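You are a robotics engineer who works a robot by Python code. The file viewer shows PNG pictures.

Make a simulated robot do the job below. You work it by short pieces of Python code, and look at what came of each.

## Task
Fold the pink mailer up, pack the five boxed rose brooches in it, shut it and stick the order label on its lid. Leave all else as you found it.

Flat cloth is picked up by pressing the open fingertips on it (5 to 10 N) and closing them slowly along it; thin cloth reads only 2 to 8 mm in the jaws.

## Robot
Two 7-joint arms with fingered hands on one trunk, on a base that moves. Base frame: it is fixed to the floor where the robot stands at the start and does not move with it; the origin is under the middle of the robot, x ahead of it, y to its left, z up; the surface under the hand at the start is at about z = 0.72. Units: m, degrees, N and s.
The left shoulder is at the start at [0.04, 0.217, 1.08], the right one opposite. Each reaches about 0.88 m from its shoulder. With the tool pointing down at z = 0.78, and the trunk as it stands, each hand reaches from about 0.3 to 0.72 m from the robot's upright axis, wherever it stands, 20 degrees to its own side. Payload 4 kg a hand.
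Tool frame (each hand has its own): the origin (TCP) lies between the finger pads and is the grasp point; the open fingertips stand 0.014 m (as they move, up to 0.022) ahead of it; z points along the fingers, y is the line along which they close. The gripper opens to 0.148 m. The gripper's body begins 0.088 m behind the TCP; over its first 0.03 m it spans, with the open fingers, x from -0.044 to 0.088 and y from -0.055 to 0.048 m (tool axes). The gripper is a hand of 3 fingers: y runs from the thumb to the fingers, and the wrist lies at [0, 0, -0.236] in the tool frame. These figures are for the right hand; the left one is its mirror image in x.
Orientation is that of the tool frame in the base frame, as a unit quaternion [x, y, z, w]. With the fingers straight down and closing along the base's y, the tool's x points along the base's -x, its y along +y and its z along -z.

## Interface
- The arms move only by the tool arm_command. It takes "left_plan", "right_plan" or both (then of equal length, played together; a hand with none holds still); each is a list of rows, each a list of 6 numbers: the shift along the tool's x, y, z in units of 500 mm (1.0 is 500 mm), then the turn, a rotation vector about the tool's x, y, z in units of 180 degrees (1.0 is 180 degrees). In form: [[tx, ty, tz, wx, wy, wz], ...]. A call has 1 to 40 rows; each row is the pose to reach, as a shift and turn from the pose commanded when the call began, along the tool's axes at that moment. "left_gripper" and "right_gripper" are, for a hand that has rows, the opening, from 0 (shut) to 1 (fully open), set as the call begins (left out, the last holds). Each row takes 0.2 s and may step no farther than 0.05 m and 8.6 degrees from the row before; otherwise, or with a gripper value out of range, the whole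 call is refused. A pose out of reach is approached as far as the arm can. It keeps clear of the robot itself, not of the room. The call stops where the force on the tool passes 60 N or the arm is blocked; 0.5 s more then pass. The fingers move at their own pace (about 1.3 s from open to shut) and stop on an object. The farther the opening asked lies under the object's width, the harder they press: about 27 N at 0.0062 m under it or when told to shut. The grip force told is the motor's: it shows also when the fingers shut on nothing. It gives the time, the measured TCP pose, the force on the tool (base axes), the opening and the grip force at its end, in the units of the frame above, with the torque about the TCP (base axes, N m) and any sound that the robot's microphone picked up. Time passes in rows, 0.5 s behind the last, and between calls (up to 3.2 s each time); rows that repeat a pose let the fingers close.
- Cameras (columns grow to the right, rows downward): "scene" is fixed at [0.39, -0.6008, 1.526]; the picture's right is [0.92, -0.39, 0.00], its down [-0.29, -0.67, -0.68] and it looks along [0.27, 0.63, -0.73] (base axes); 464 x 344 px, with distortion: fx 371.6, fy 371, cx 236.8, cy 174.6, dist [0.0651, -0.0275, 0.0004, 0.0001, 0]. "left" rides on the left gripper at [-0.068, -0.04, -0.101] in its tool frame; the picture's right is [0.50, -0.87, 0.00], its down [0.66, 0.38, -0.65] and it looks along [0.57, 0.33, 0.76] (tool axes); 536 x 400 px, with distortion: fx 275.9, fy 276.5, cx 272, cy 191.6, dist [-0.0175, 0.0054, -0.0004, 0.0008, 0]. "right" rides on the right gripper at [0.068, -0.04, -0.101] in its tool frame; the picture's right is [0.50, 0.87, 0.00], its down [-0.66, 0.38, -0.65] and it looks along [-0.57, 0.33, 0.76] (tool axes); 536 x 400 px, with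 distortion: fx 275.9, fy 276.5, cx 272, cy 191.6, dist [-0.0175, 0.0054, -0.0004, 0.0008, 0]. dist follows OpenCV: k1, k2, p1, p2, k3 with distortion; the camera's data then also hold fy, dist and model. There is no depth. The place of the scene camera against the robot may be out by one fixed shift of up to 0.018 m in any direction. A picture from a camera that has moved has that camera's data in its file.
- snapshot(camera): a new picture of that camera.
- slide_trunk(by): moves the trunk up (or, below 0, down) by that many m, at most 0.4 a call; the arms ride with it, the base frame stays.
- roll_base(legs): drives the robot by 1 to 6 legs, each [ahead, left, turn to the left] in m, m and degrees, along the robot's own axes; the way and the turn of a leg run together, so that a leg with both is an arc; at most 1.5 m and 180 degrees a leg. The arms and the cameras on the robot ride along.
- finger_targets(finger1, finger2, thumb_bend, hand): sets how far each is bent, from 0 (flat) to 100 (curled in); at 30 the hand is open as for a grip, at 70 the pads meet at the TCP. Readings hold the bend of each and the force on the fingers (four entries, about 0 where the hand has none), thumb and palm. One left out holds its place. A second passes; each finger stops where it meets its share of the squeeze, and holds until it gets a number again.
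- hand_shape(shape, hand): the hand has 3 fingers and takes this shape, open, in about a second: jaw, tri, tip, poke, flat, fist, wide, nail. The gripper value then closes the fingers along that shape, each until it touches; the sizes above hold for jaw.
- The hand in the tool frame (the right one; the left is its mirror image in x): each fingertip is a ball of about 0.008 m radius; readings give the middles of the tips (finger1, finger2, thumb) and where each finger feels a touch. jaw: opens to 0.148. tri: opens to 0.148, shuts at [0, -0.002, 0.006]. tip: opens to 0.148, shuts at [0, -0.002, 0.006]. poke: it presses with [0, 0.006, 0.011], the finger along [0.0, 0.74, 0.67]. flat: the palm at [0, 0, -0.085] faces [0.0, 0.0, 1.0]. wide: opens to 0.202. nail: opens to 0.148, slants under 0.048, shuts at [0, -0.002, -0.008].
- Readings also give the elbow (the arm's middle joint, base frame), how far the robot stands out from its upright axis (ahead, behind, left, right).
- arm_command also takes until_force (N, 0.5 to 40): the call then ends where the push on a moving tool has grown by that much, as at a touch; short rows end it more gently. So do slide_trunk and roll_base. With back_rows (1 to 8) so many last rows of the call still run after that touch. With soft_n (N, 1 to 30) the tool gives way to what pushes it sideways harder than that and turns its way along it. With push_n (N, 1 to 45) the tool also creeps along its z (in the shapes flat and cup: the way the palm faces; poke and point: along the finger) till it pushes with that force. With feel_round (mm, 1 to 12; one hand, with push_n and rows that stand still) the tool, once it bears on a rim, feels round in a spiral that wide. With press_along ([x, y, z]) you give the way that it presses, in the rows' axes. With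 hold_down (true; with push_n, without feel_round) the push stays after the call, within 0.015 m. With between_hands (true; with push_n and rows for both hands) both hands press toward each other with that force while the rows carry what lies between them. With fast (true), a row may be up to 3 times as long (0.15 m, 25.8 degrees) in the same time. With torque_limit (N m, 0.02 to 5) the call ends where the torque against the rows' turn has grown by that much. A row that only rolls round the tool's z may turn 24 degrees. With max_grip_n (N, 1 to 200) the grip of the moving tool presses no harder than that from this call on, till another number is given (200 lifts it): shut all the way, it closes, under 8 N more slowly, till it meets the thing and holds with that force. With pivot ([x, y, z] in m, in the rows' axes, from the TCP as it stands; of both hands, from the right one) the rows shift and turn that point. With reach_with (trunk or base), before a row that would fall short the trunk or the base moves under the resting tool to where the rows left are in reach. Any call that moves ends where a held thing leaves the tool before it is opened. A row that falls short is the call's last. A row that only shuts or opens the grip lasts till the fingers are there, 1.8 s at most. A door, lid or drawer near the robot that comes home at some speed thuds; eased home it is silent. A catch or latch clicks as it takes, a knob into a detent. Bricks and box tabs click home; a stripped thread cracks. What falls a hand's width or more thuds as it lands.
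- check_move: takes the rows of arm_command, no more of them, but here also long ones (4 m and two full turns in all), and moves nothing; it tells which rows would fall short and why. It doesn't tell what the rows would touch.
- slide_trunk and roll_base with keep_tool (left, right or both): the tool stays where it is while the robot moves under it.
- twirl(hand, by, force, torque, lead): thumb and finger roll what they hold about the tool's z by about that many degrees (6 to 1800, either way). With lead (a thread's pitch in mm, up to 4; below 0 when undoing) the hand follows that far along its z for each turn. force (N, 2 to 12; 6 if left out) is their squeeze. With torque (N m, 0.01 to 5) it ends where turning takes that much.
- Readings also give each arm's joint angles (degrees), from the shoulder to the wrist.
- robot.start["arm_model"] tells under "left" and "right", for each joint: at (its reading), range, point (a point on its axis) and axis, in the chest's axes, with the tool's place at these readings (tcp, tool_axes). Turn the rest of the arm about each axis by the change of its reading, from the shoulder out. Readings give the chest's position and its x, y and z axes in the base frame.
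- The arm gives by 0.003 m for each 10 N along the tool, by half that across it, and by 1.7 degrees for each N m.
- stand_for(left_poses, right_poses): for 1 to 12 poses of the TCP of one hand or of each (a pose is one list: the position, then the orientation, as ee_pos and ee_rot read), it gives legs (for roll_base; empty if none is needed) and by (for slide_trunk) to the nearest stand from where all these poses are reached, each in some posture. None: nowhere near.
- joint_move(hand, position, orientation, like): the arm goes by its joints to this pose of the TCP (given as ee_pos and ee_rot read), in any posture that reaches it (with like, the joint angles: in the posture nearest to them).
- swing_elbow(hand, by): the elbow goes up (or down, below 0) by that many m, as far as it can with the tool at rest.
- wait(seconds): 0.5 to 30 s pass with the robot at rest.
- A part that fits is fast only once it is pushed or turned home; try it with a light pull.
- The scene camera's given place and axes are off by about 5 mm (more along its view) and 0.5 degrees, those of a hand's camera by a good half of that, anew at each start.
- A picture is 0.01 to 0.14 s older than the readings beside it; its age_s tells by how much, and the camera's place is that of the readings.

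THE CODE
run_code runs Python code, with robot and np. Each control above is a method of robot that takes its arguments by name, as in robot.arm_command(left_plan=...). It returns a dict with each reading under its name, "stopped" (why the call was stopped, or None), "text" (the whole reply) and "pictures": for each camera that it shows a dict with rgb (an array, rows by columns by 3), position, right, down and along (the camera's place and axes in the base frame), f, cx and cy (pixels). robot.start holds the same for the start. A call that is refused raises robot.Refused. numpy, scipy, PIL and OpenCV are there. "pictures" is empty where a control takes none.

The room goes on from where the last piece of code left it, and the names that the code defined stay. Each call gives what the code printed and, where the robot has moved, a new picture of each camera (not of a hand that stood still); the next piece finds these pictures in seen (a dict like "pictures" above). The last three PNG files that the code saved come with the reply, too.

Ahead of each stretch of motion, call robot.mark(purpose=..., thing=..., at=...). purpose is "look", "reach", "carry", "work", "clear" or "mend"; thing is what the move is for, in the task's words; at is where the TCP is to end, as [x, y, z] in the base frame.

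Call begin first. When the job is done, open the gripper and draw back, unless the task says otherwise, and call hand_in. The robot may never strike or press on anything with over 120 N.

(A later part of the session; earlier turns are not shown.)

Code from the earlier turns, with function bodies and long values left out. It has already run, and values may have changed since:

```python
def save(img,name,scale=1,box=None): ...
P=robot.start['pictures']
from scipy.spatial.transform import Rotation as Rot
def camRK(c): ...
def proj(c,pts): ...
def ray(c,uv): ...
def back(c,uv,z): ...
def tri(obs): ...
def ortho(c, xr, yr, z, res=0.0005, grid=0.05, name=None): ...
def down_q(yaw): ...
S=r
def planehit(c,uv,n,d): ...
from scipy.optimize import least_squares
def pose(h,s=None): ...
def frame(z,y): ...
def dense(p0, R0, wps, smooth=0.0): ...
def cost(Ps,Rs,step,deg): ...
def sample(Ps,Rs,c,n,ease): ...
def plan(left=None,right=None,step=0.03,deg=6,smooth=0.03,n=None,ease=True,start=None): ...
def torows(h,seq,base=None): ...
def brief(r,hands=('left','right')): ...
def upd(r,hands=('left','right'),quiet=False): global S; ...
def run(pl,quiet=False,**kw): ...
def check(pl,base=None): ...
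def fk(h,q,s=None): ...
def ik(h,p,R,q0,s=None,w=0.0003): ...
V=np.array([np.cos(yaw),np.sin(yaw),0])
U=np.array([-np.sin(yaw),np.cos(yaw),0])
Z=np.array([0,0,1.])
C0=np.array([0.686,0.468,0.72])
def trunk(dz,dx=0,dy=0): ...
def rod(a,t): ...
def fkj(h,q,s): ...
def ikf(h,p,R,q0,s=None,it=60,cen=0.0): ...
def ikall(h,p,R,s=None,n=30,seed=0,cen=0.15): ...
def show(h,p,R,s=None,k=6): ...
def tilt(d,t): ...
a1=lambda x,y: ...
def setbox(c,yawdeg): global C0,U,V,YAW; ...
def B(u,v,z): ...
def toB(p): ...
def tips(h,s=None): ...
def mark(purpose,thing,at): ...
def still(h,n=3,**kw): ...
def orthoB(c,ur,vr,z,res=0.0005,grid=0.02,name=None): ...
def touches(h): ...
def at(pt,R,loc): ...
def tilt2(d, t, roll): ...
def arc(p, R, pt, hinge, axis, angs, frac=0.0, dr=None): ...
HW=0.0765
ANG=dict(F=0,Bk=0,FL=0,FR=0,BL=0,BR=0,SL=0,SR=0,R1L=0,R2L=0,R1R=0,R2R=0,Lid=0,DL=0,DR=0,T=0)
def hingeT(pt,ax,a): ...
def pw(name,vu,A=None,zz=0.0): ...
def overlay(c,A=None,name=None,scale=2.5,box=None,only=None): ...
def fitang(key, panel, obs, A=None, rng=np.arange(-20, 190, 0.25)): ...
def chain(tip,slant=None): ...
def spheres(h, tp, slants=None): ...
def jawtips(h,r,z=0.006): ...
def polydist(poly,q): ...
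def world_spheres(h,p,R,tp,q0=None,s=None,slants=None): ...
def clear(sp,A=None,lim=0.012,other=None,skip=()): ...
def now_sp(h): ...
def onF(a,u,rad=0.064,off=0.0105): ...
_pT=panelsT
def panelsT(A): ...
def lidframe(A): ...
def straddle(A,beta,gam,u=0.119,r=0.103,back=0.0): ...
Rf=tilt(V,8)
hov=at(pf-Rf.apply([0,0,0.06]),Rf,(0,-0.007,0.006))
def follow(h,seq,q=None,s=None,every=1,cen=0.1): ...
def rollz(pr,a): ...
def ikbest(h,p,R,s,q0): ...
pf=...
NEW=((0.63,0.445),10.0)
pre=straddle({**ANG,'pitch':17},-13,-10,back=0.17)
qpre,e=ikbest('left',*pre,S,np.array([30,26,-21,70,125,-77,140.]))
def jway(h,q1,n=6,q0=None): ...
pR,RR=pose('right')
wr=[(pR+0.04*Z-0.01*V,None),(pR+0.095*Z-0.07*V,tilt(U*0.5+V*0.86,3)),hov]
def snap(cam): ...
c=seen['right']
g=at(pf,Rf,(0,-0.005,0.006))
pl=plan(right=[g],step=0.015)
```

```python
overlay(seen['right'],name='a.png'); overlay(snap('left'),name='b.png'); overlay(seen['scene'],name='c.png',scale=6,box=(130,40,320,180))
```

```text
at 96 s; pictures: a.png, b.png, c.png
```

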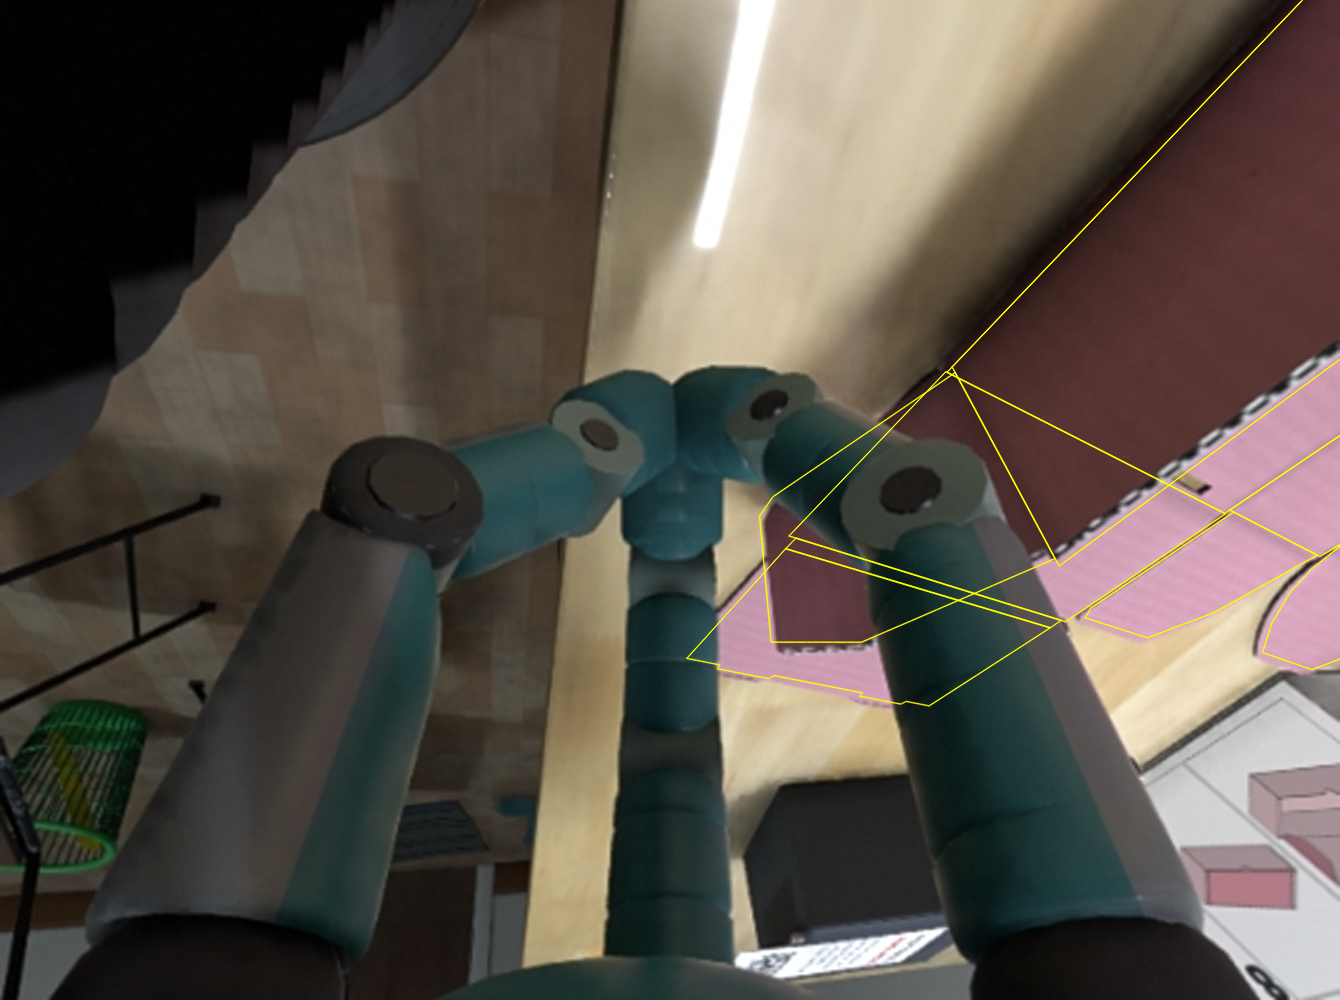

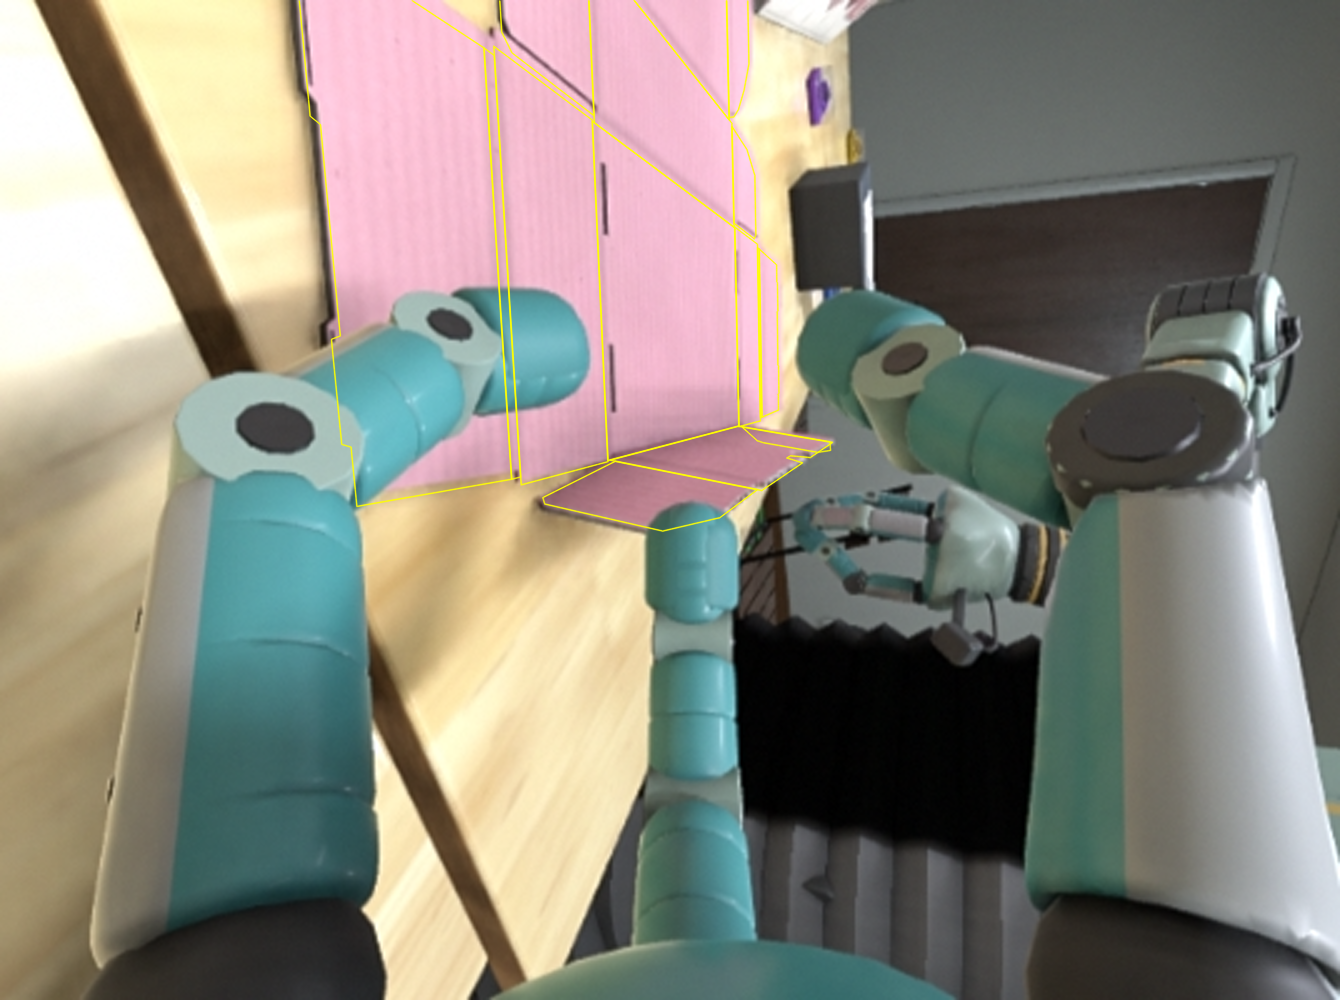

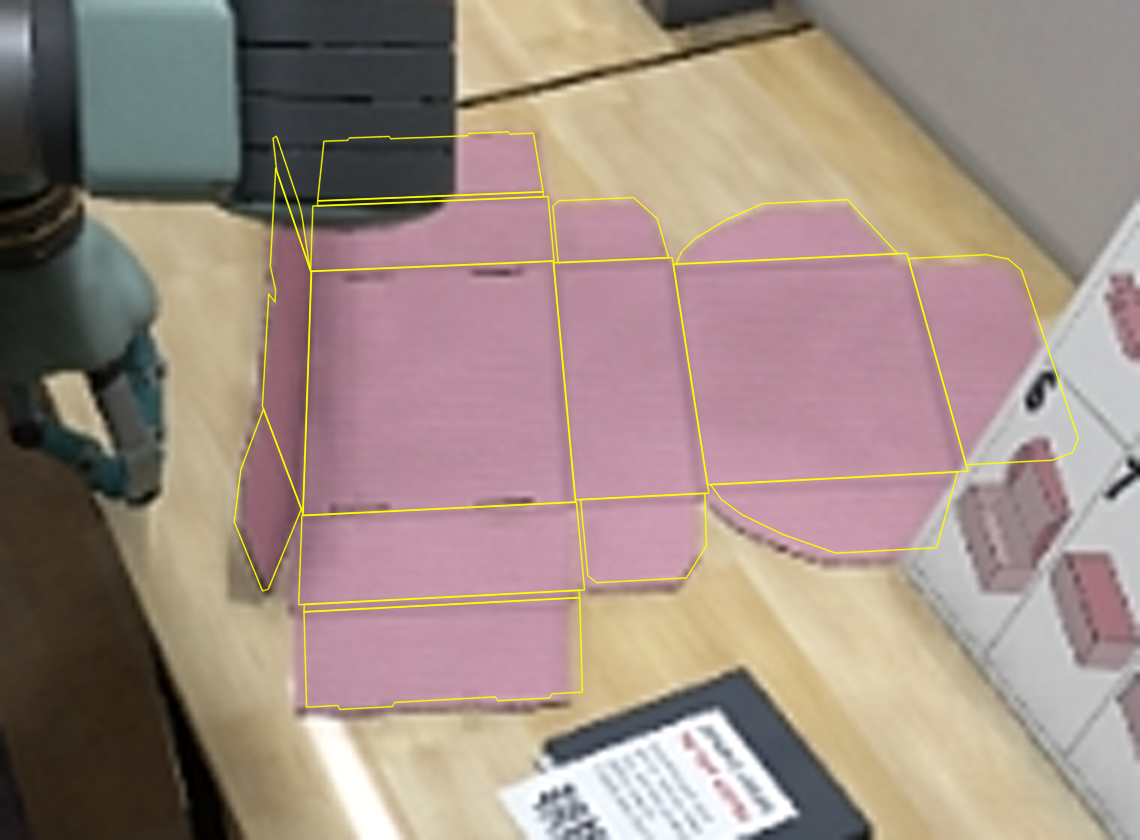

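```python
def audit(pl,tp,A=None,lim=0.006,skip=()):
    n=len(next(iter(pl.values()))); out=[]
    for i in range(n):
        sp={h:(world_spheres(h,*pl[h][i],tp[h] if h in tp else np.array(S[h+'_fingertips'])) if h in pl else world_spheres(h,*pose(h),np.array(S[h+'_fingertips']))) for h in ('left','right')}
        Ai=A(i) if callable(A) else A
        t=' | '.join(h[0]+': '+clear(sp[h],Ai,lim,other=sp['left' if h=='right' else 'right'],skip=skip) for h in pl)
        if '=' in t: out.append('%d %s'%(i,t))
    print('audit %d rows:'%n,*out,sep='\n  '); return out
def pinch_front():
    pt=pw('F',[(-HW-0.052,-0.045)],ANG,-0.0009)[0]; R=tilt(V,8)
    g=at(pt,R,(0,-0.005,0.006)); p0,_=pose('right')
    w=[(p0+0.045*Z+0.02*V+0.03*U,None),(g[0]-R.apply([0,0,0.058])-0.02*V,R),(g[0]-R.apply([0,0,0.04]),R),g]
    pl=plan(right=w,step=0.018,smooth=0.012)
    bad=audit(pl,{'right':jawtips('right',0.03)},lim=0.002)
    print(toB(g[0]))
    if bad: return
    mark("mend","pink mailer's front wall",g[0])
    run(pl,right_gripper=0.3)
    still('right',3,right_gripper=0.0,max_grip_n=20)
    print(S['right_fingertips'],toB(tips('right')),touches('right'))
pinch_front()
```

```text
audit 11 rows:
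[-0.045  -0.0823  0.0577]
t 98.8 stopped: None {}
  right pos [0.6134, 0.4445, 0.7793] F [0.4, -0.4, -0.2] M [0.0, 0.01, -0.01] w 0.0433 gf 0.1 ff [0.0, 0.1, 0.1, 0.1, 0.0, 0.0] q [88.4, 15.2, -110.4, 112.7, 99.1, -89.8, 146.3]
   | right joints allow a turn about the tool's z of: [30.0, -320.0]
t 101.0 stopped: None {}
  right pos [0.6136, 0.4443, 0.7791] F [0.1, 1.4, -0.4] M [-0.03, -0.02, 0.03] w 0.007 gf 20.1 ff [0.0, 0.1, 0.0, 0.1, 15.8, 0.0] q [88.4, 15.2, -110.4, 112.7, 99.0, -89.8, 146.3]
   | left_mean force: [-0.18, 0.11, -0.06]
   | right_mean force: [0.11, 0.06, -0.18]
   | right_touch: [-, -, [-0.0003, -0.0065, 0.0051]]
   | right joints allow a turn about the tool's z of: [30.0, -320.0]
[[0.0038, 0.0034, 0.0051], [-0.0066, 0.0027, 0.0042], [-0.0006, -0.0111, 0.0047]] [[-0.0412 -0.0767  0.0525]
 [-0.0516 -0.0776  0.0533]
 [-0.0456 -0.0911  0.0509]] [None, None, array([-0.0453, -0.0865,  0.0511])]
at 101 s; pictures: scene, right
```

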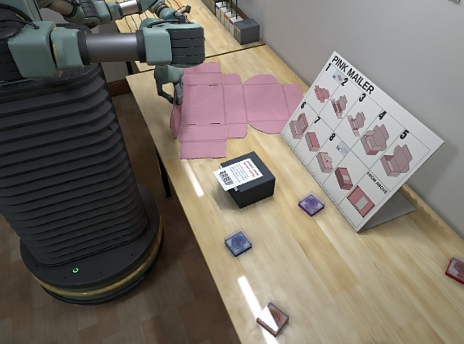

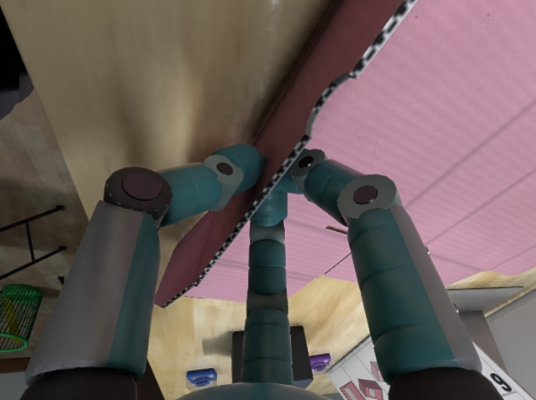

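```python
def panelpose(name,A):
    T=panelsT(A)[name]; M=np.c_[V,U,Z]; return C0+M@T[:3,3],Rot.from_matrix(M@T[:3,:3])
def rel(h,name,A):
    o,Rp=panelpose(name,A); p,R=pose(h); return Rp.inv().apply(p-o),Rp.inv()*R
def ride(relp,name,A):
    o,Rp=panelpose(name,A); return o+Rp.apply(relp[0]),Rp*relp[1]
def carry1(go):
    c0,y0=np.array(C0[:2]),YAW; rl=rel('right','F',ANG); seq=[]; n=16
    spL=now_sp('left')
    for i in range(1,n+1):
        t=i/n; s=t-0.5*np.sin(2*np.pi*t)/(2*np.pi)
        setbox(c0+(np.array(NEW[0])-c0)*s,y0+(NEW[1]-y0)*s**1.15); A={**ANG,'pitch':17*np.sin(np.pi/2*s)}
        seq.append(ride(rl,'F',A))
        if not go: print(i,seq[-1][0].round(3),pw('DR',[(0.273,-0.176)],A)[0].round(3),pw('R2R',[(0.07,-0.275)],A)[0].round(3),clear(spL,A,0.02))
    setbox(c0,y0)
    if not go: check({'right':seq}); return
    mark("carry","pink mailer",seq[-1][0]); run({'right':seq}); setbox(*NEW); ANG['pitch']=17
carry1(False)
```

```text
1 [0.612 0.443 0.786] [0.908 0.21  0.723] [0.684 0.178 0.726] 
2 [0.611 0.44  0.794] [0.909 0.212 0.725] [0.686 0.177 0.732] 
3 [0.609 0.438 0.803] [0.91  0.215 0.727] [0.688 0.176 0.738] 
4 [0.608 0.434 0.814] [0.912 0.219 0.73 ] [0.691 0.175 0.746] 
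5 [0.606 0.43  0.828] [0.914 0.225 0.733] [0.695 0.173 0.755] 
6 [0.605 0.425 0.843] [0.917 0.232 0.736] [0.701 0.172 0.765] 
7 [0.605 0.419 0.858] [0.92  0.241 0.739] [0.708 0.172 0.775] 
8 [0.604 0.414 0.872] [0.924 0.251 0.742] [0.717 0.172 0.785] 
9 [0.604 0.409 0.884] [0.927 0.262 0.745] [0.725 0.173 0.793] f2-tip:R2L=15
10 [0.603 0.405 0.893] [0.93  0.274 0.747] [0.733 0.175 0.799] f2-tip:R2L=13
11 [0.602 0.402 0.9  ] [0.931 0.284 0.749] [0.74  0.178 0.804] f2-tip:R2L=14
12 [0.6   0.399 0.904] [0.933 0.294 0.75 ] [0.746 0.18  0.807] f2-tip:R2L=17
13 [0.598 0.397 0.907] [0.933 0.302 0.75 ] [0.751 0.183 0.809] 
14 [0.597 0.395 0.908] [0.934 0.309 0.75 ] [0.755 0.185 0.81 ] 
15 [0.595 0.394 0.909] [0.934 0.315 0.751] [0.757 0.187 0.81 ] 
16 [0.594 0.393 0.909] [0.934 0.32  0.751] [0.76  0.189 0.81 ] 
every row is in reach
right fingertips at the last pose, as now bent (base frame): [[0.594, 0.397, 0.902], [0.596, 0.387, 0.903], [0.582, 0.39, 0.906]]
at 101 s; pictures: scene
```

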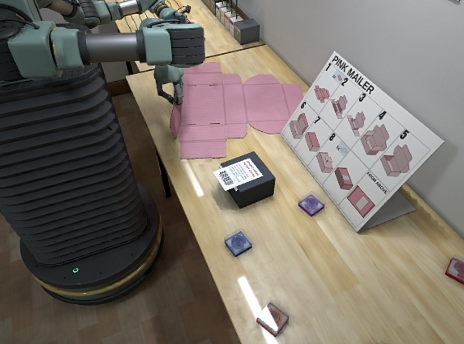

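```python
carry1(True)
overlay(snap('right'),name='a.png'); overlay(snap('left'),name='b.png'); overlay(snap('scene'),name='c.png',scale=6,box=(130,20,320,180))
```

```text
t 104.6 stopped: None {}
  right pos [0.5935, 0.3933, 0.9094] F [0.6, -0.5, -0.2] M [-0.02, -0.05, -0.05] w 0.0067 gf 19.9 ff [0.1, 0.0, 0.0, 0.0, 16.3, 0.1] q [99.1, 25.7, -99.4, 111.3, 135.9, -101.8, 104.9]
   | right_touch: [-, -, [-0.0013, -0.0062, 0.0043]]
   | right joints allow a turn about the tool's z of: [110.0, -320.0]
at 105 s; pictures: scene, right, a.png, b.png, c.png
```

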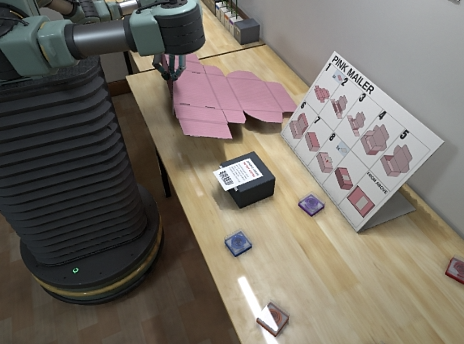

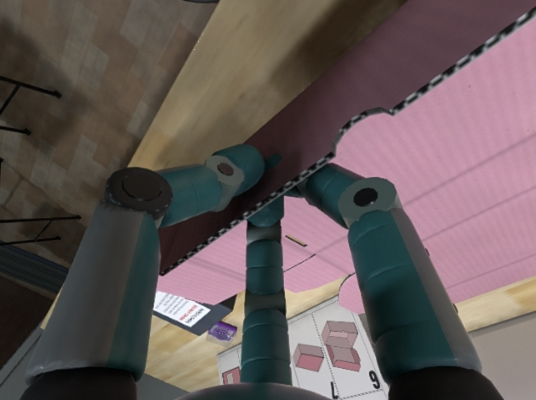

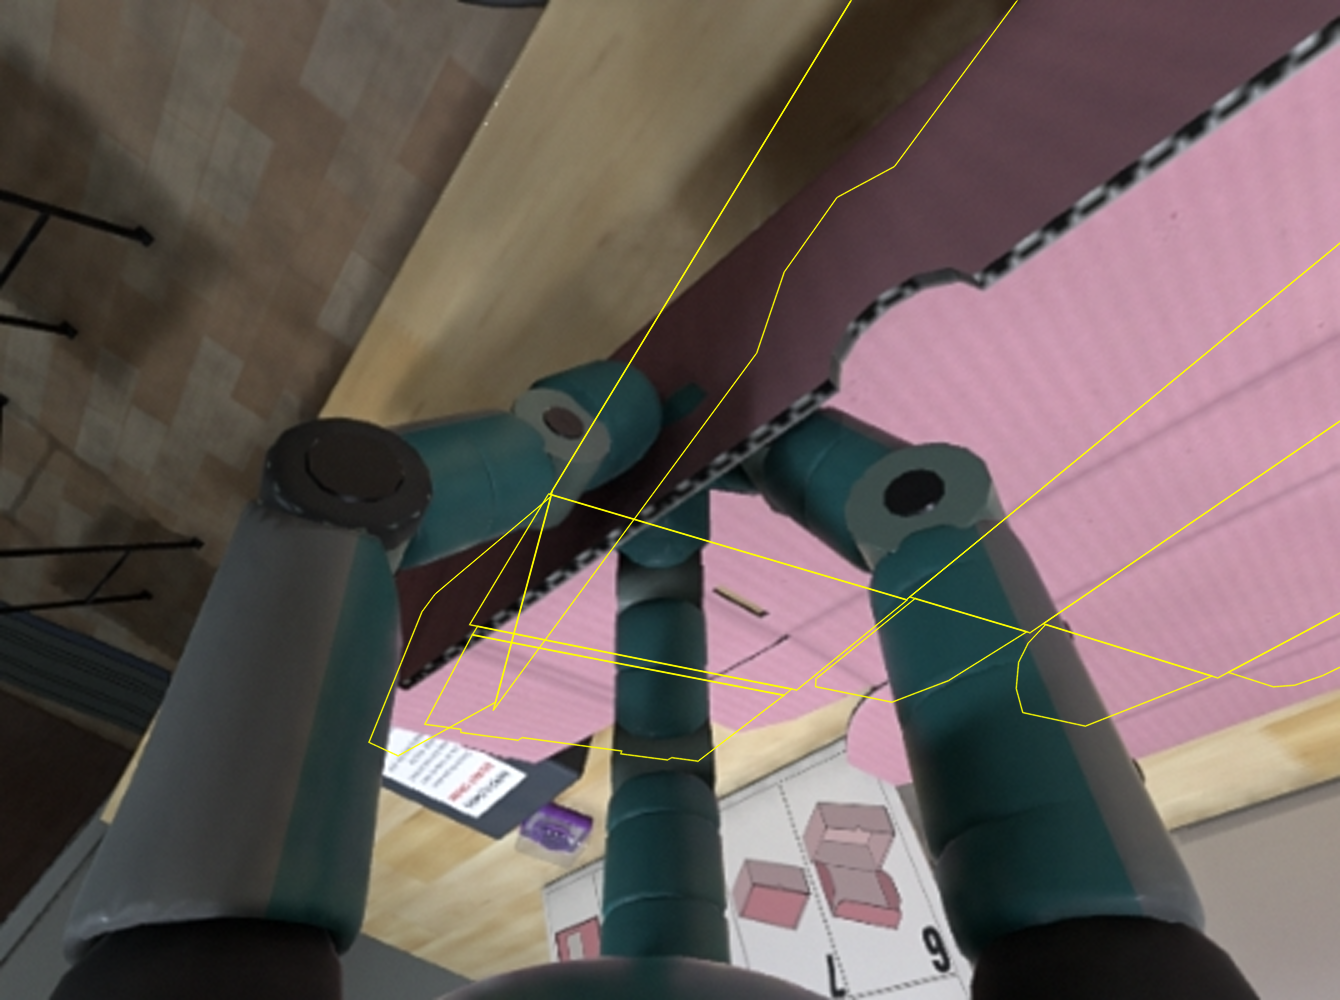

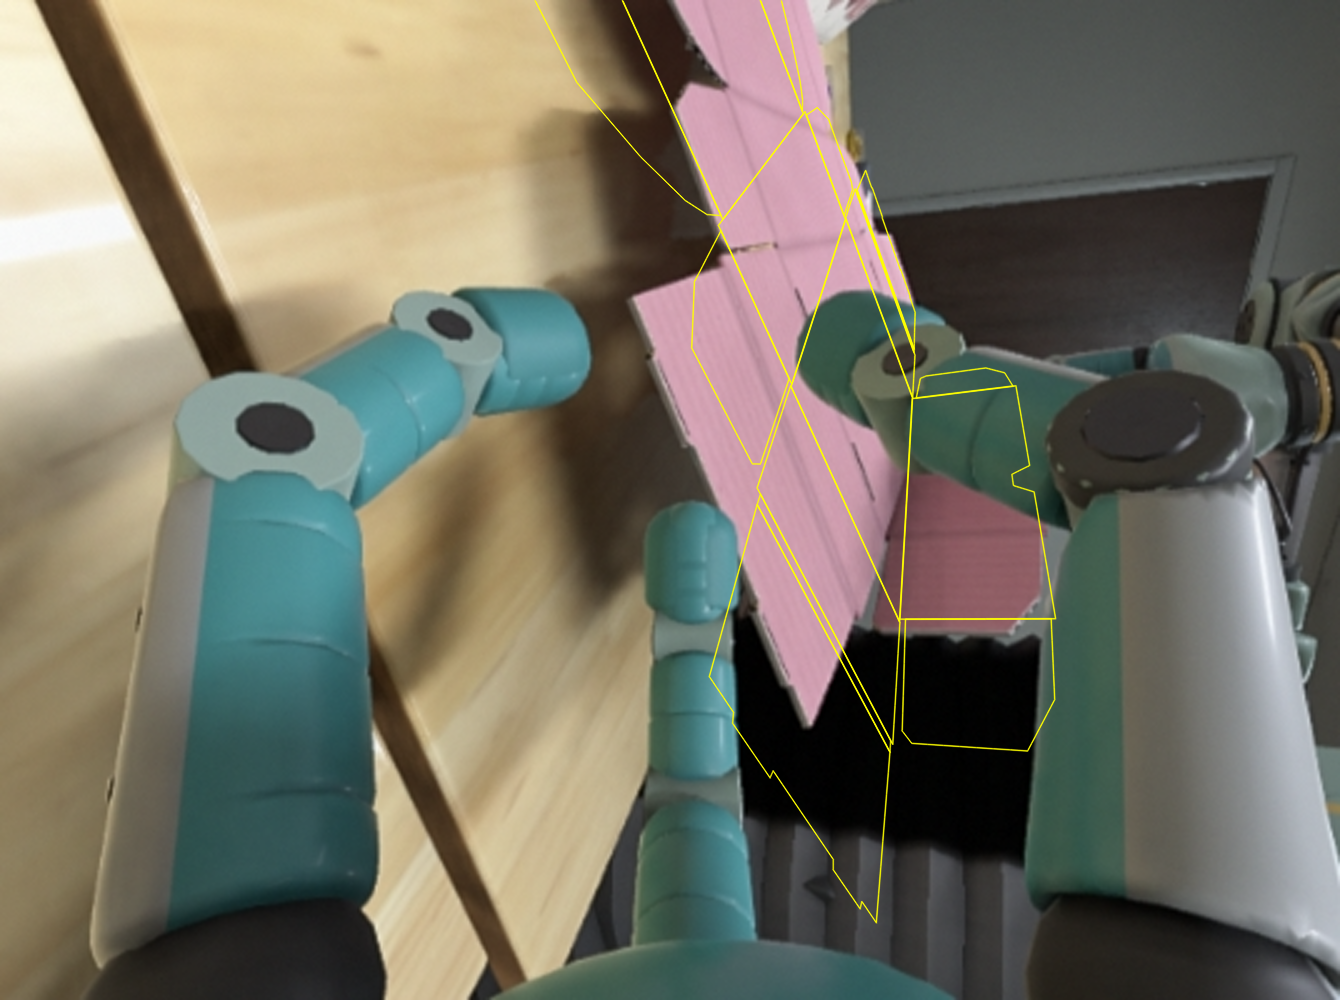

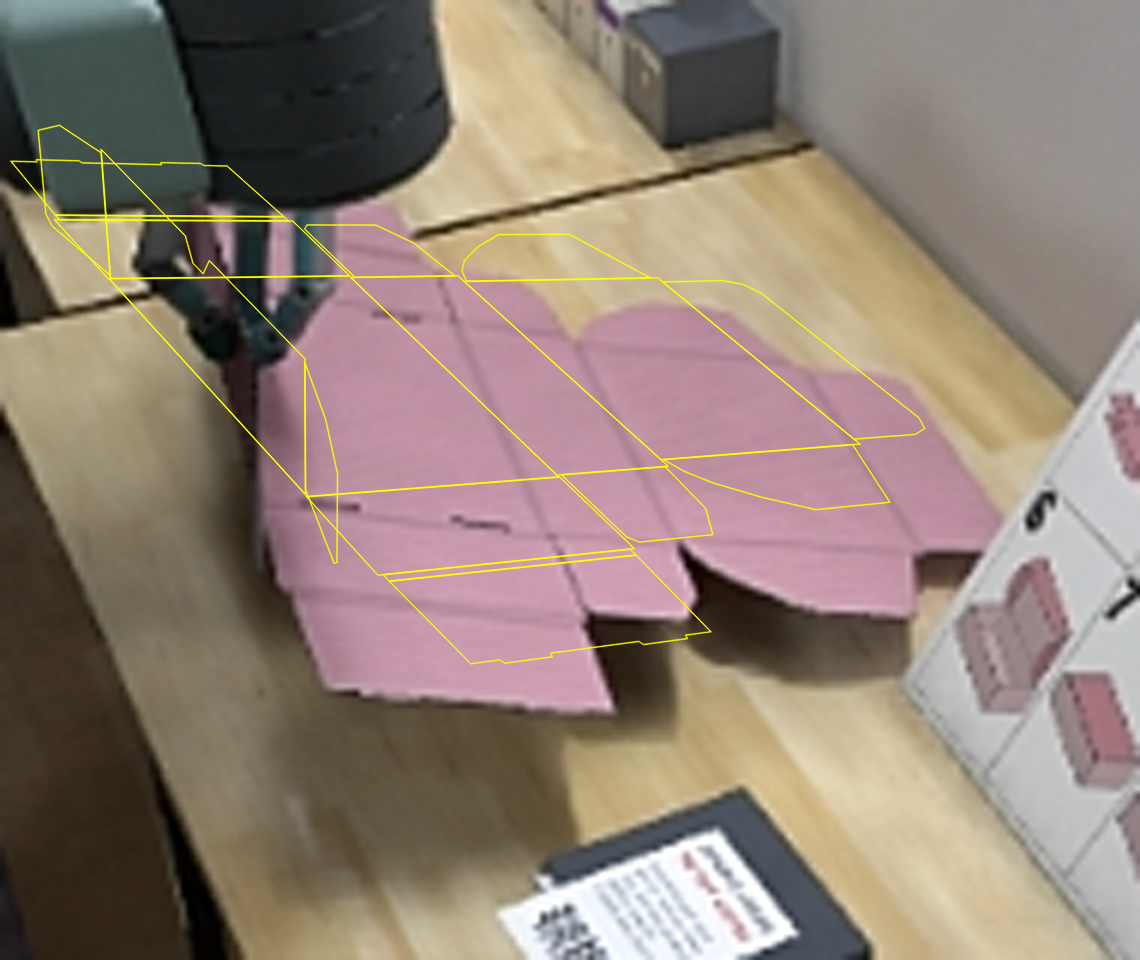

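```python
def fit(obs,free,apply=True,sig=None):
    # obs: (camera, pixel, panel, flat point or flat edge[, zz])
    c0,y0,A0=np.array(C0[:2]),YAW,dict(ANG)
    def unpack(x):
        d=dict(zip(free,x)); setbox(c0+[d.get('x',0)/1000,d.get('y',0)/1000],y0+d.get('yaw',0))
        A=dict(A0)
        for k in free:
            if k not in ('x','y','yaw'): A[k]=A0.get(k,0)+d[k]
        return A
    def f(x):
        A=unpack(x); e=[]
        for o in obs:
            c,uv,pn,g=o[:4]; zz=o[4] if len(o)>4 else 0; g=np.array(g,float)
            if g.ndim==1: e+=list(proj(c,pw(pn,[g],A,zz))[0]-uv)
            else:
                a,b=pw(pn,g,A,zz); v=ray(c,[uv])[0]; n=np.cross(a-c['position'],b-c['position']); e.append(c['f']*(v@n)/np.linalg.norm(n))
        return np.r_[e,x*0.02]
    o=least_squares(f,np.zeros(len(free))+0.01); A=unpack(o.x)
    print('fit',C0[:2].round(4),round(YAW,2),{k:round(float(A[k]),1) for k in free if k in A},'res',o.fun[:-len(free)].round(1))
    if apply: ANG.update(A)
    else: setbox(c0,y0)
cl=snap('left'); cr=snap('right'); k=1/2.5
px=lambda x,y,s=2.5,o=(0,0):np.array([(x+0.5)/s-0.5+o[0],(y+0.5)/s-0.5+o[1]])
fit([(cl,px(633,298),'R2L',(0.071,0.275)),(cl,px(812,725),'R2L',(-0.071,0.275)),(cl,px(775,245),'base',(0.078,0.1185)),(cl,px(725,88),'Lid',(0.153,0.111)),(cl,px(676,107),'BL',(0.133,0.19)),
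     (cr,px(788,637),'base',(0.078,-0.1185)),(cr,px(833,385),'F',(-0.152,-0.014)),(cr,px(985,283),'F',(-0.152,0.014))],['x','y','yaw','pitch','F'])
overlay(cr,name='a.png'); overlay(cl,name='b.png'); overlay(snap('scene'),name='c.png',scale=6,box=(130,20,320,180))
print(straddle(ANG,-13,-10))
```

```text
fit [0.6517 0.4278] -6.57 {'pitch': 14.2, 'F': 89.8} res [  9.2  -1.1  -2.7   1.4  -2.4   0.2  -0.7  -2.5   2.3  -1.6   6.7 -13.4
  -0.4   0.5  -1.6   1.1]
(array([0.8493, 0.5306, 0.7697]), Rotation.from_matrix(array([[-0.9682, -0.2502, -0.0018],
                            [-0.0633,  0.2518, -0.9657],
                            [ 0.242 , -0.9349, -0.2596]])))
at 105 s; pictures: a.png, b.png, c.png
```

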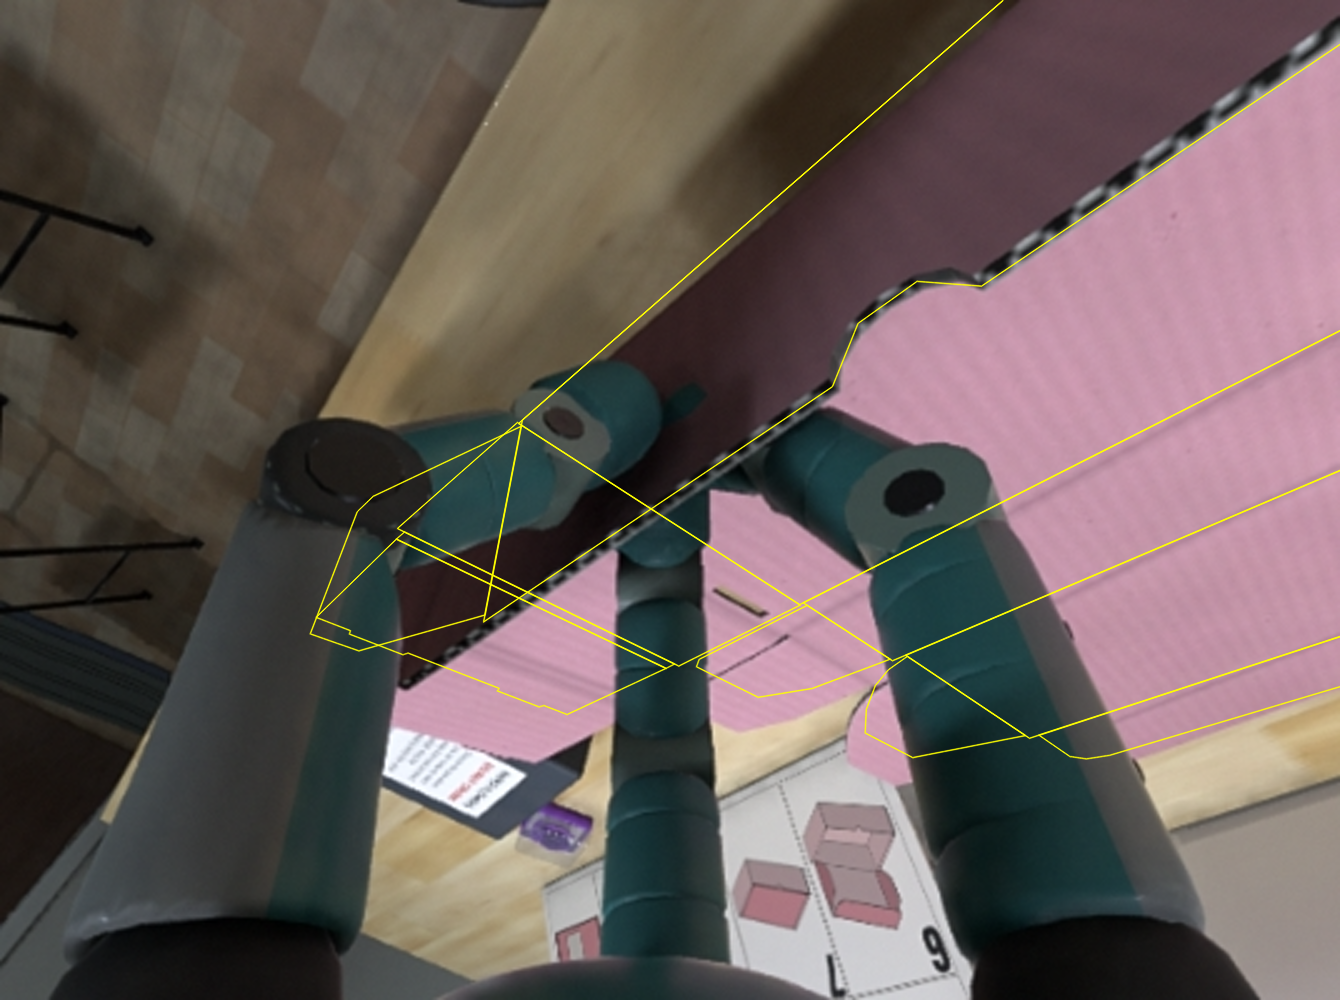

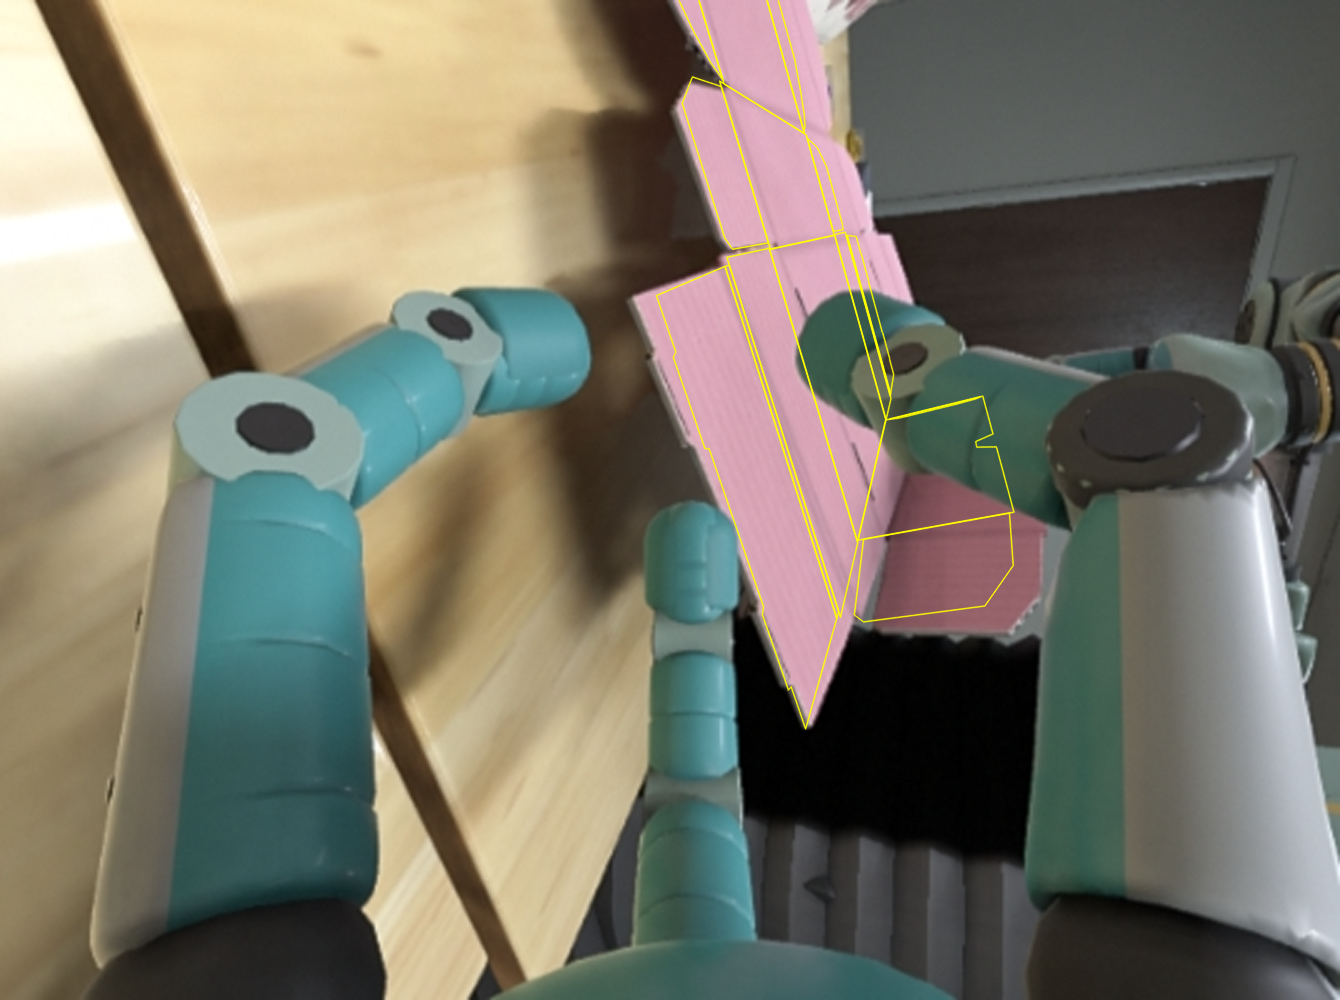

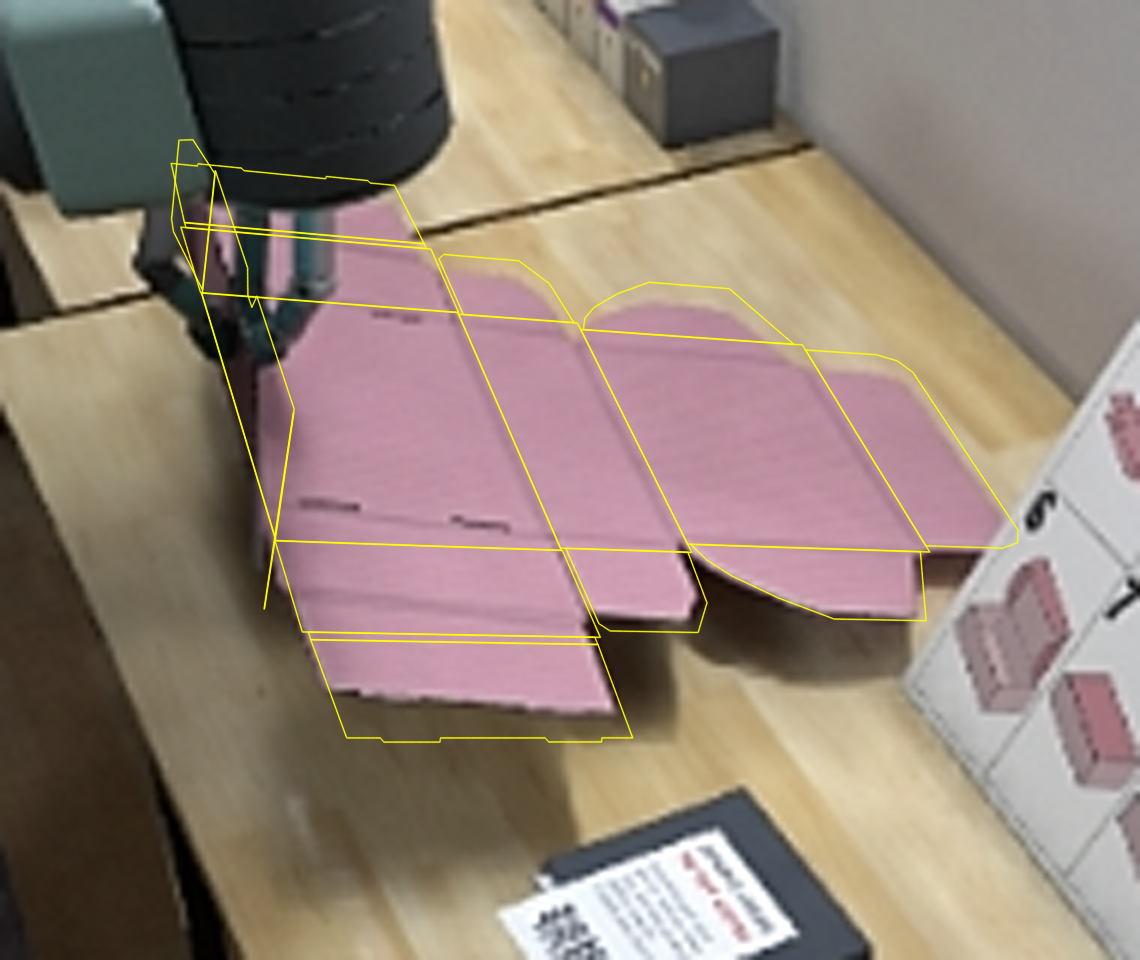

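```python
def adj(c,x):
    R=Rot.from_rotvec(np.radians(x[3:6])); d=dict(c); d['position']=np.array(c['position'])+np.array(x[:3])/1000
    for k in ('right','down','along'): d[k]=R.apply(c[k])
    return d
def calib_scene():
    c0,y0=np.array(C0[:2]),YAW; setbox((0.7045,0.4615),-18.4)
    o=(130,40); pts=[];uv=[]
    for (v,u),q in [((0.071,-0.275),(570,703)),((-0.071,-0.275),(295,708)),((0.153,-0.111),(706,495)),((0.153,0.111),(676,266)),((0.302,0.108),(907,261)),((0.071,0.275),(535,135))]:
        pts.append(B(u,v,0)); uv.append(px(*q,6,o))
    setbox(c0,y0)
    s1_=dict(right_ee_pos=[0.6946,0.0661,0.978],right_ee_rot=[0.002,1.0,-0.002,-0.002],right_fingertips=[[0.0714,0.0402,0.0058],[-0.0709,0.0408,0.0062],[0.0,-0.0813,0.0064]])
    for t,q in zip(tips('right',s1_),[(228,760),(980,572),(908,1092)]): pts.append(t); uv.append(px(*q,14,(195,55)))
    for t,q in zip(tips('left',robot.start),[(356,212),(202,242),(302,296)]): pts.append(t); uv.append(px(*q,3))
    f=lambda x:np.r_[(proj(adj(P['scene'],x),np.array(pts))-np.array(uv)).ravel(),x[:3]/20,x[3:]/0.8]
    o=least_squares(f,np.zeros(6)); print(o.x,o.fun.round(1)); return o.x
XS=calib_scene()
def snap(cam):
    c=robot.snapshot(camera=cam)['pictures'][cam]
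    return adj(c,XS) if cam=='scene' else c
_pT2=panelsT
def panelsT(A):
    T=_pT(A); a=A.get('pitch',0); G=hingeT((0.371 if a>0 else -HW,0,0),(0,1,0),a)@hingeT((0,0,0),(1,0,0),A.get('roll',0)); G[2,3]+=A.get('dz',0)/1000
    return {k:G@v for k,v in T.items()}
cs=snap('scene'); o=(130,20)
fit([(cl,px(633,298),'R2L',(0.071,0.275)),(cl,px(812,725),'R2L',(-0.071,0.275)),(cl,px(775,245),'base',(0.078,0.1185)),(cl,px(725,88),'Lid',(0.153,0.111)),(cl,px(676,107),'BL',(0.133,0.19)),(cl,px(1045,530),'F',(-0.152,0.1185)),
     (cr,px(788,637),'base',(0.078,-0.1185)),(cr,px(833,385),'F',(-0.152,-0.014)),(cr,px(985,283),'F',(-0.152,0.014)),
     (cs,px(612,710,6,o),'R2R',(0.071,-0.275)),(cs,px(330,688,6,o),'R2R',(-0.071,-0.275)),(cs,px(680,540,6,o),'Lid',(0.153,-0.111)),(cs,px(576,342,6,o),'Lid',(0.153,0.111)),(cs,px(915,551,6,o),'Lid',(0.299,-0.111)),(cs,px(914,615,6,o),'DR',(0.273,-0.176))],
    ['x','y','yaw','pitch','roll','dz','F','Bk','Lid','SL','SR'])
overlay(cr,name='a.png'); overlay(cl,name='b.png'); overlay(cs,name='c.png',scale=6,box=(130,20,320,180))
print(straddle(ANG,-13,-10)[0], pw('T',[(0.371,0.086),(0.371,-0.086)]))
```

```text
[ 5.5987  9.5827  2.2327 -0.3753 -0.3531  0.3671] [ 1.  -0.4  0.6  0.9 -0.1 -0.5 -0.4  0.4  0.2  0.2 -0.3 -0.1  0.4 -0.2
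 -0.3  0.6 -0.6 -0.4 -0.4  0.1  0.3 -0.3 -0.4 -0.1  0.3  0.5  0.1 -0.5
 -0.4  0.5]
fit [0.6456 0.4263] -7.86 {'pitch': 17.0, 'roll': -2.9, 'dz': -5.8, 'F': 81.1, 'Bk': 0.2, 'Lid': 3.4, 'SL': -0.7, 'SR': 2.1} res [ 2.4 -0.4 -2.8 -1.3  0.3  0.9  0.3  0.6  0.7  1.4 -2.5 -1.   2.  -4.1
 -5.   4.5  4.5 -3.3  2.1  0.2  0.2  0.5  0.5  0.7  0.7 -0.4  1.7  0.5
  1.8  0.8]
[0.8467 0.5244 0.769 ] [[1.0273 0.461  0.7254]
 [1.0063 0.2905 0.7337]]
at 105 s; pictures: a.png, b.png, c.png
```

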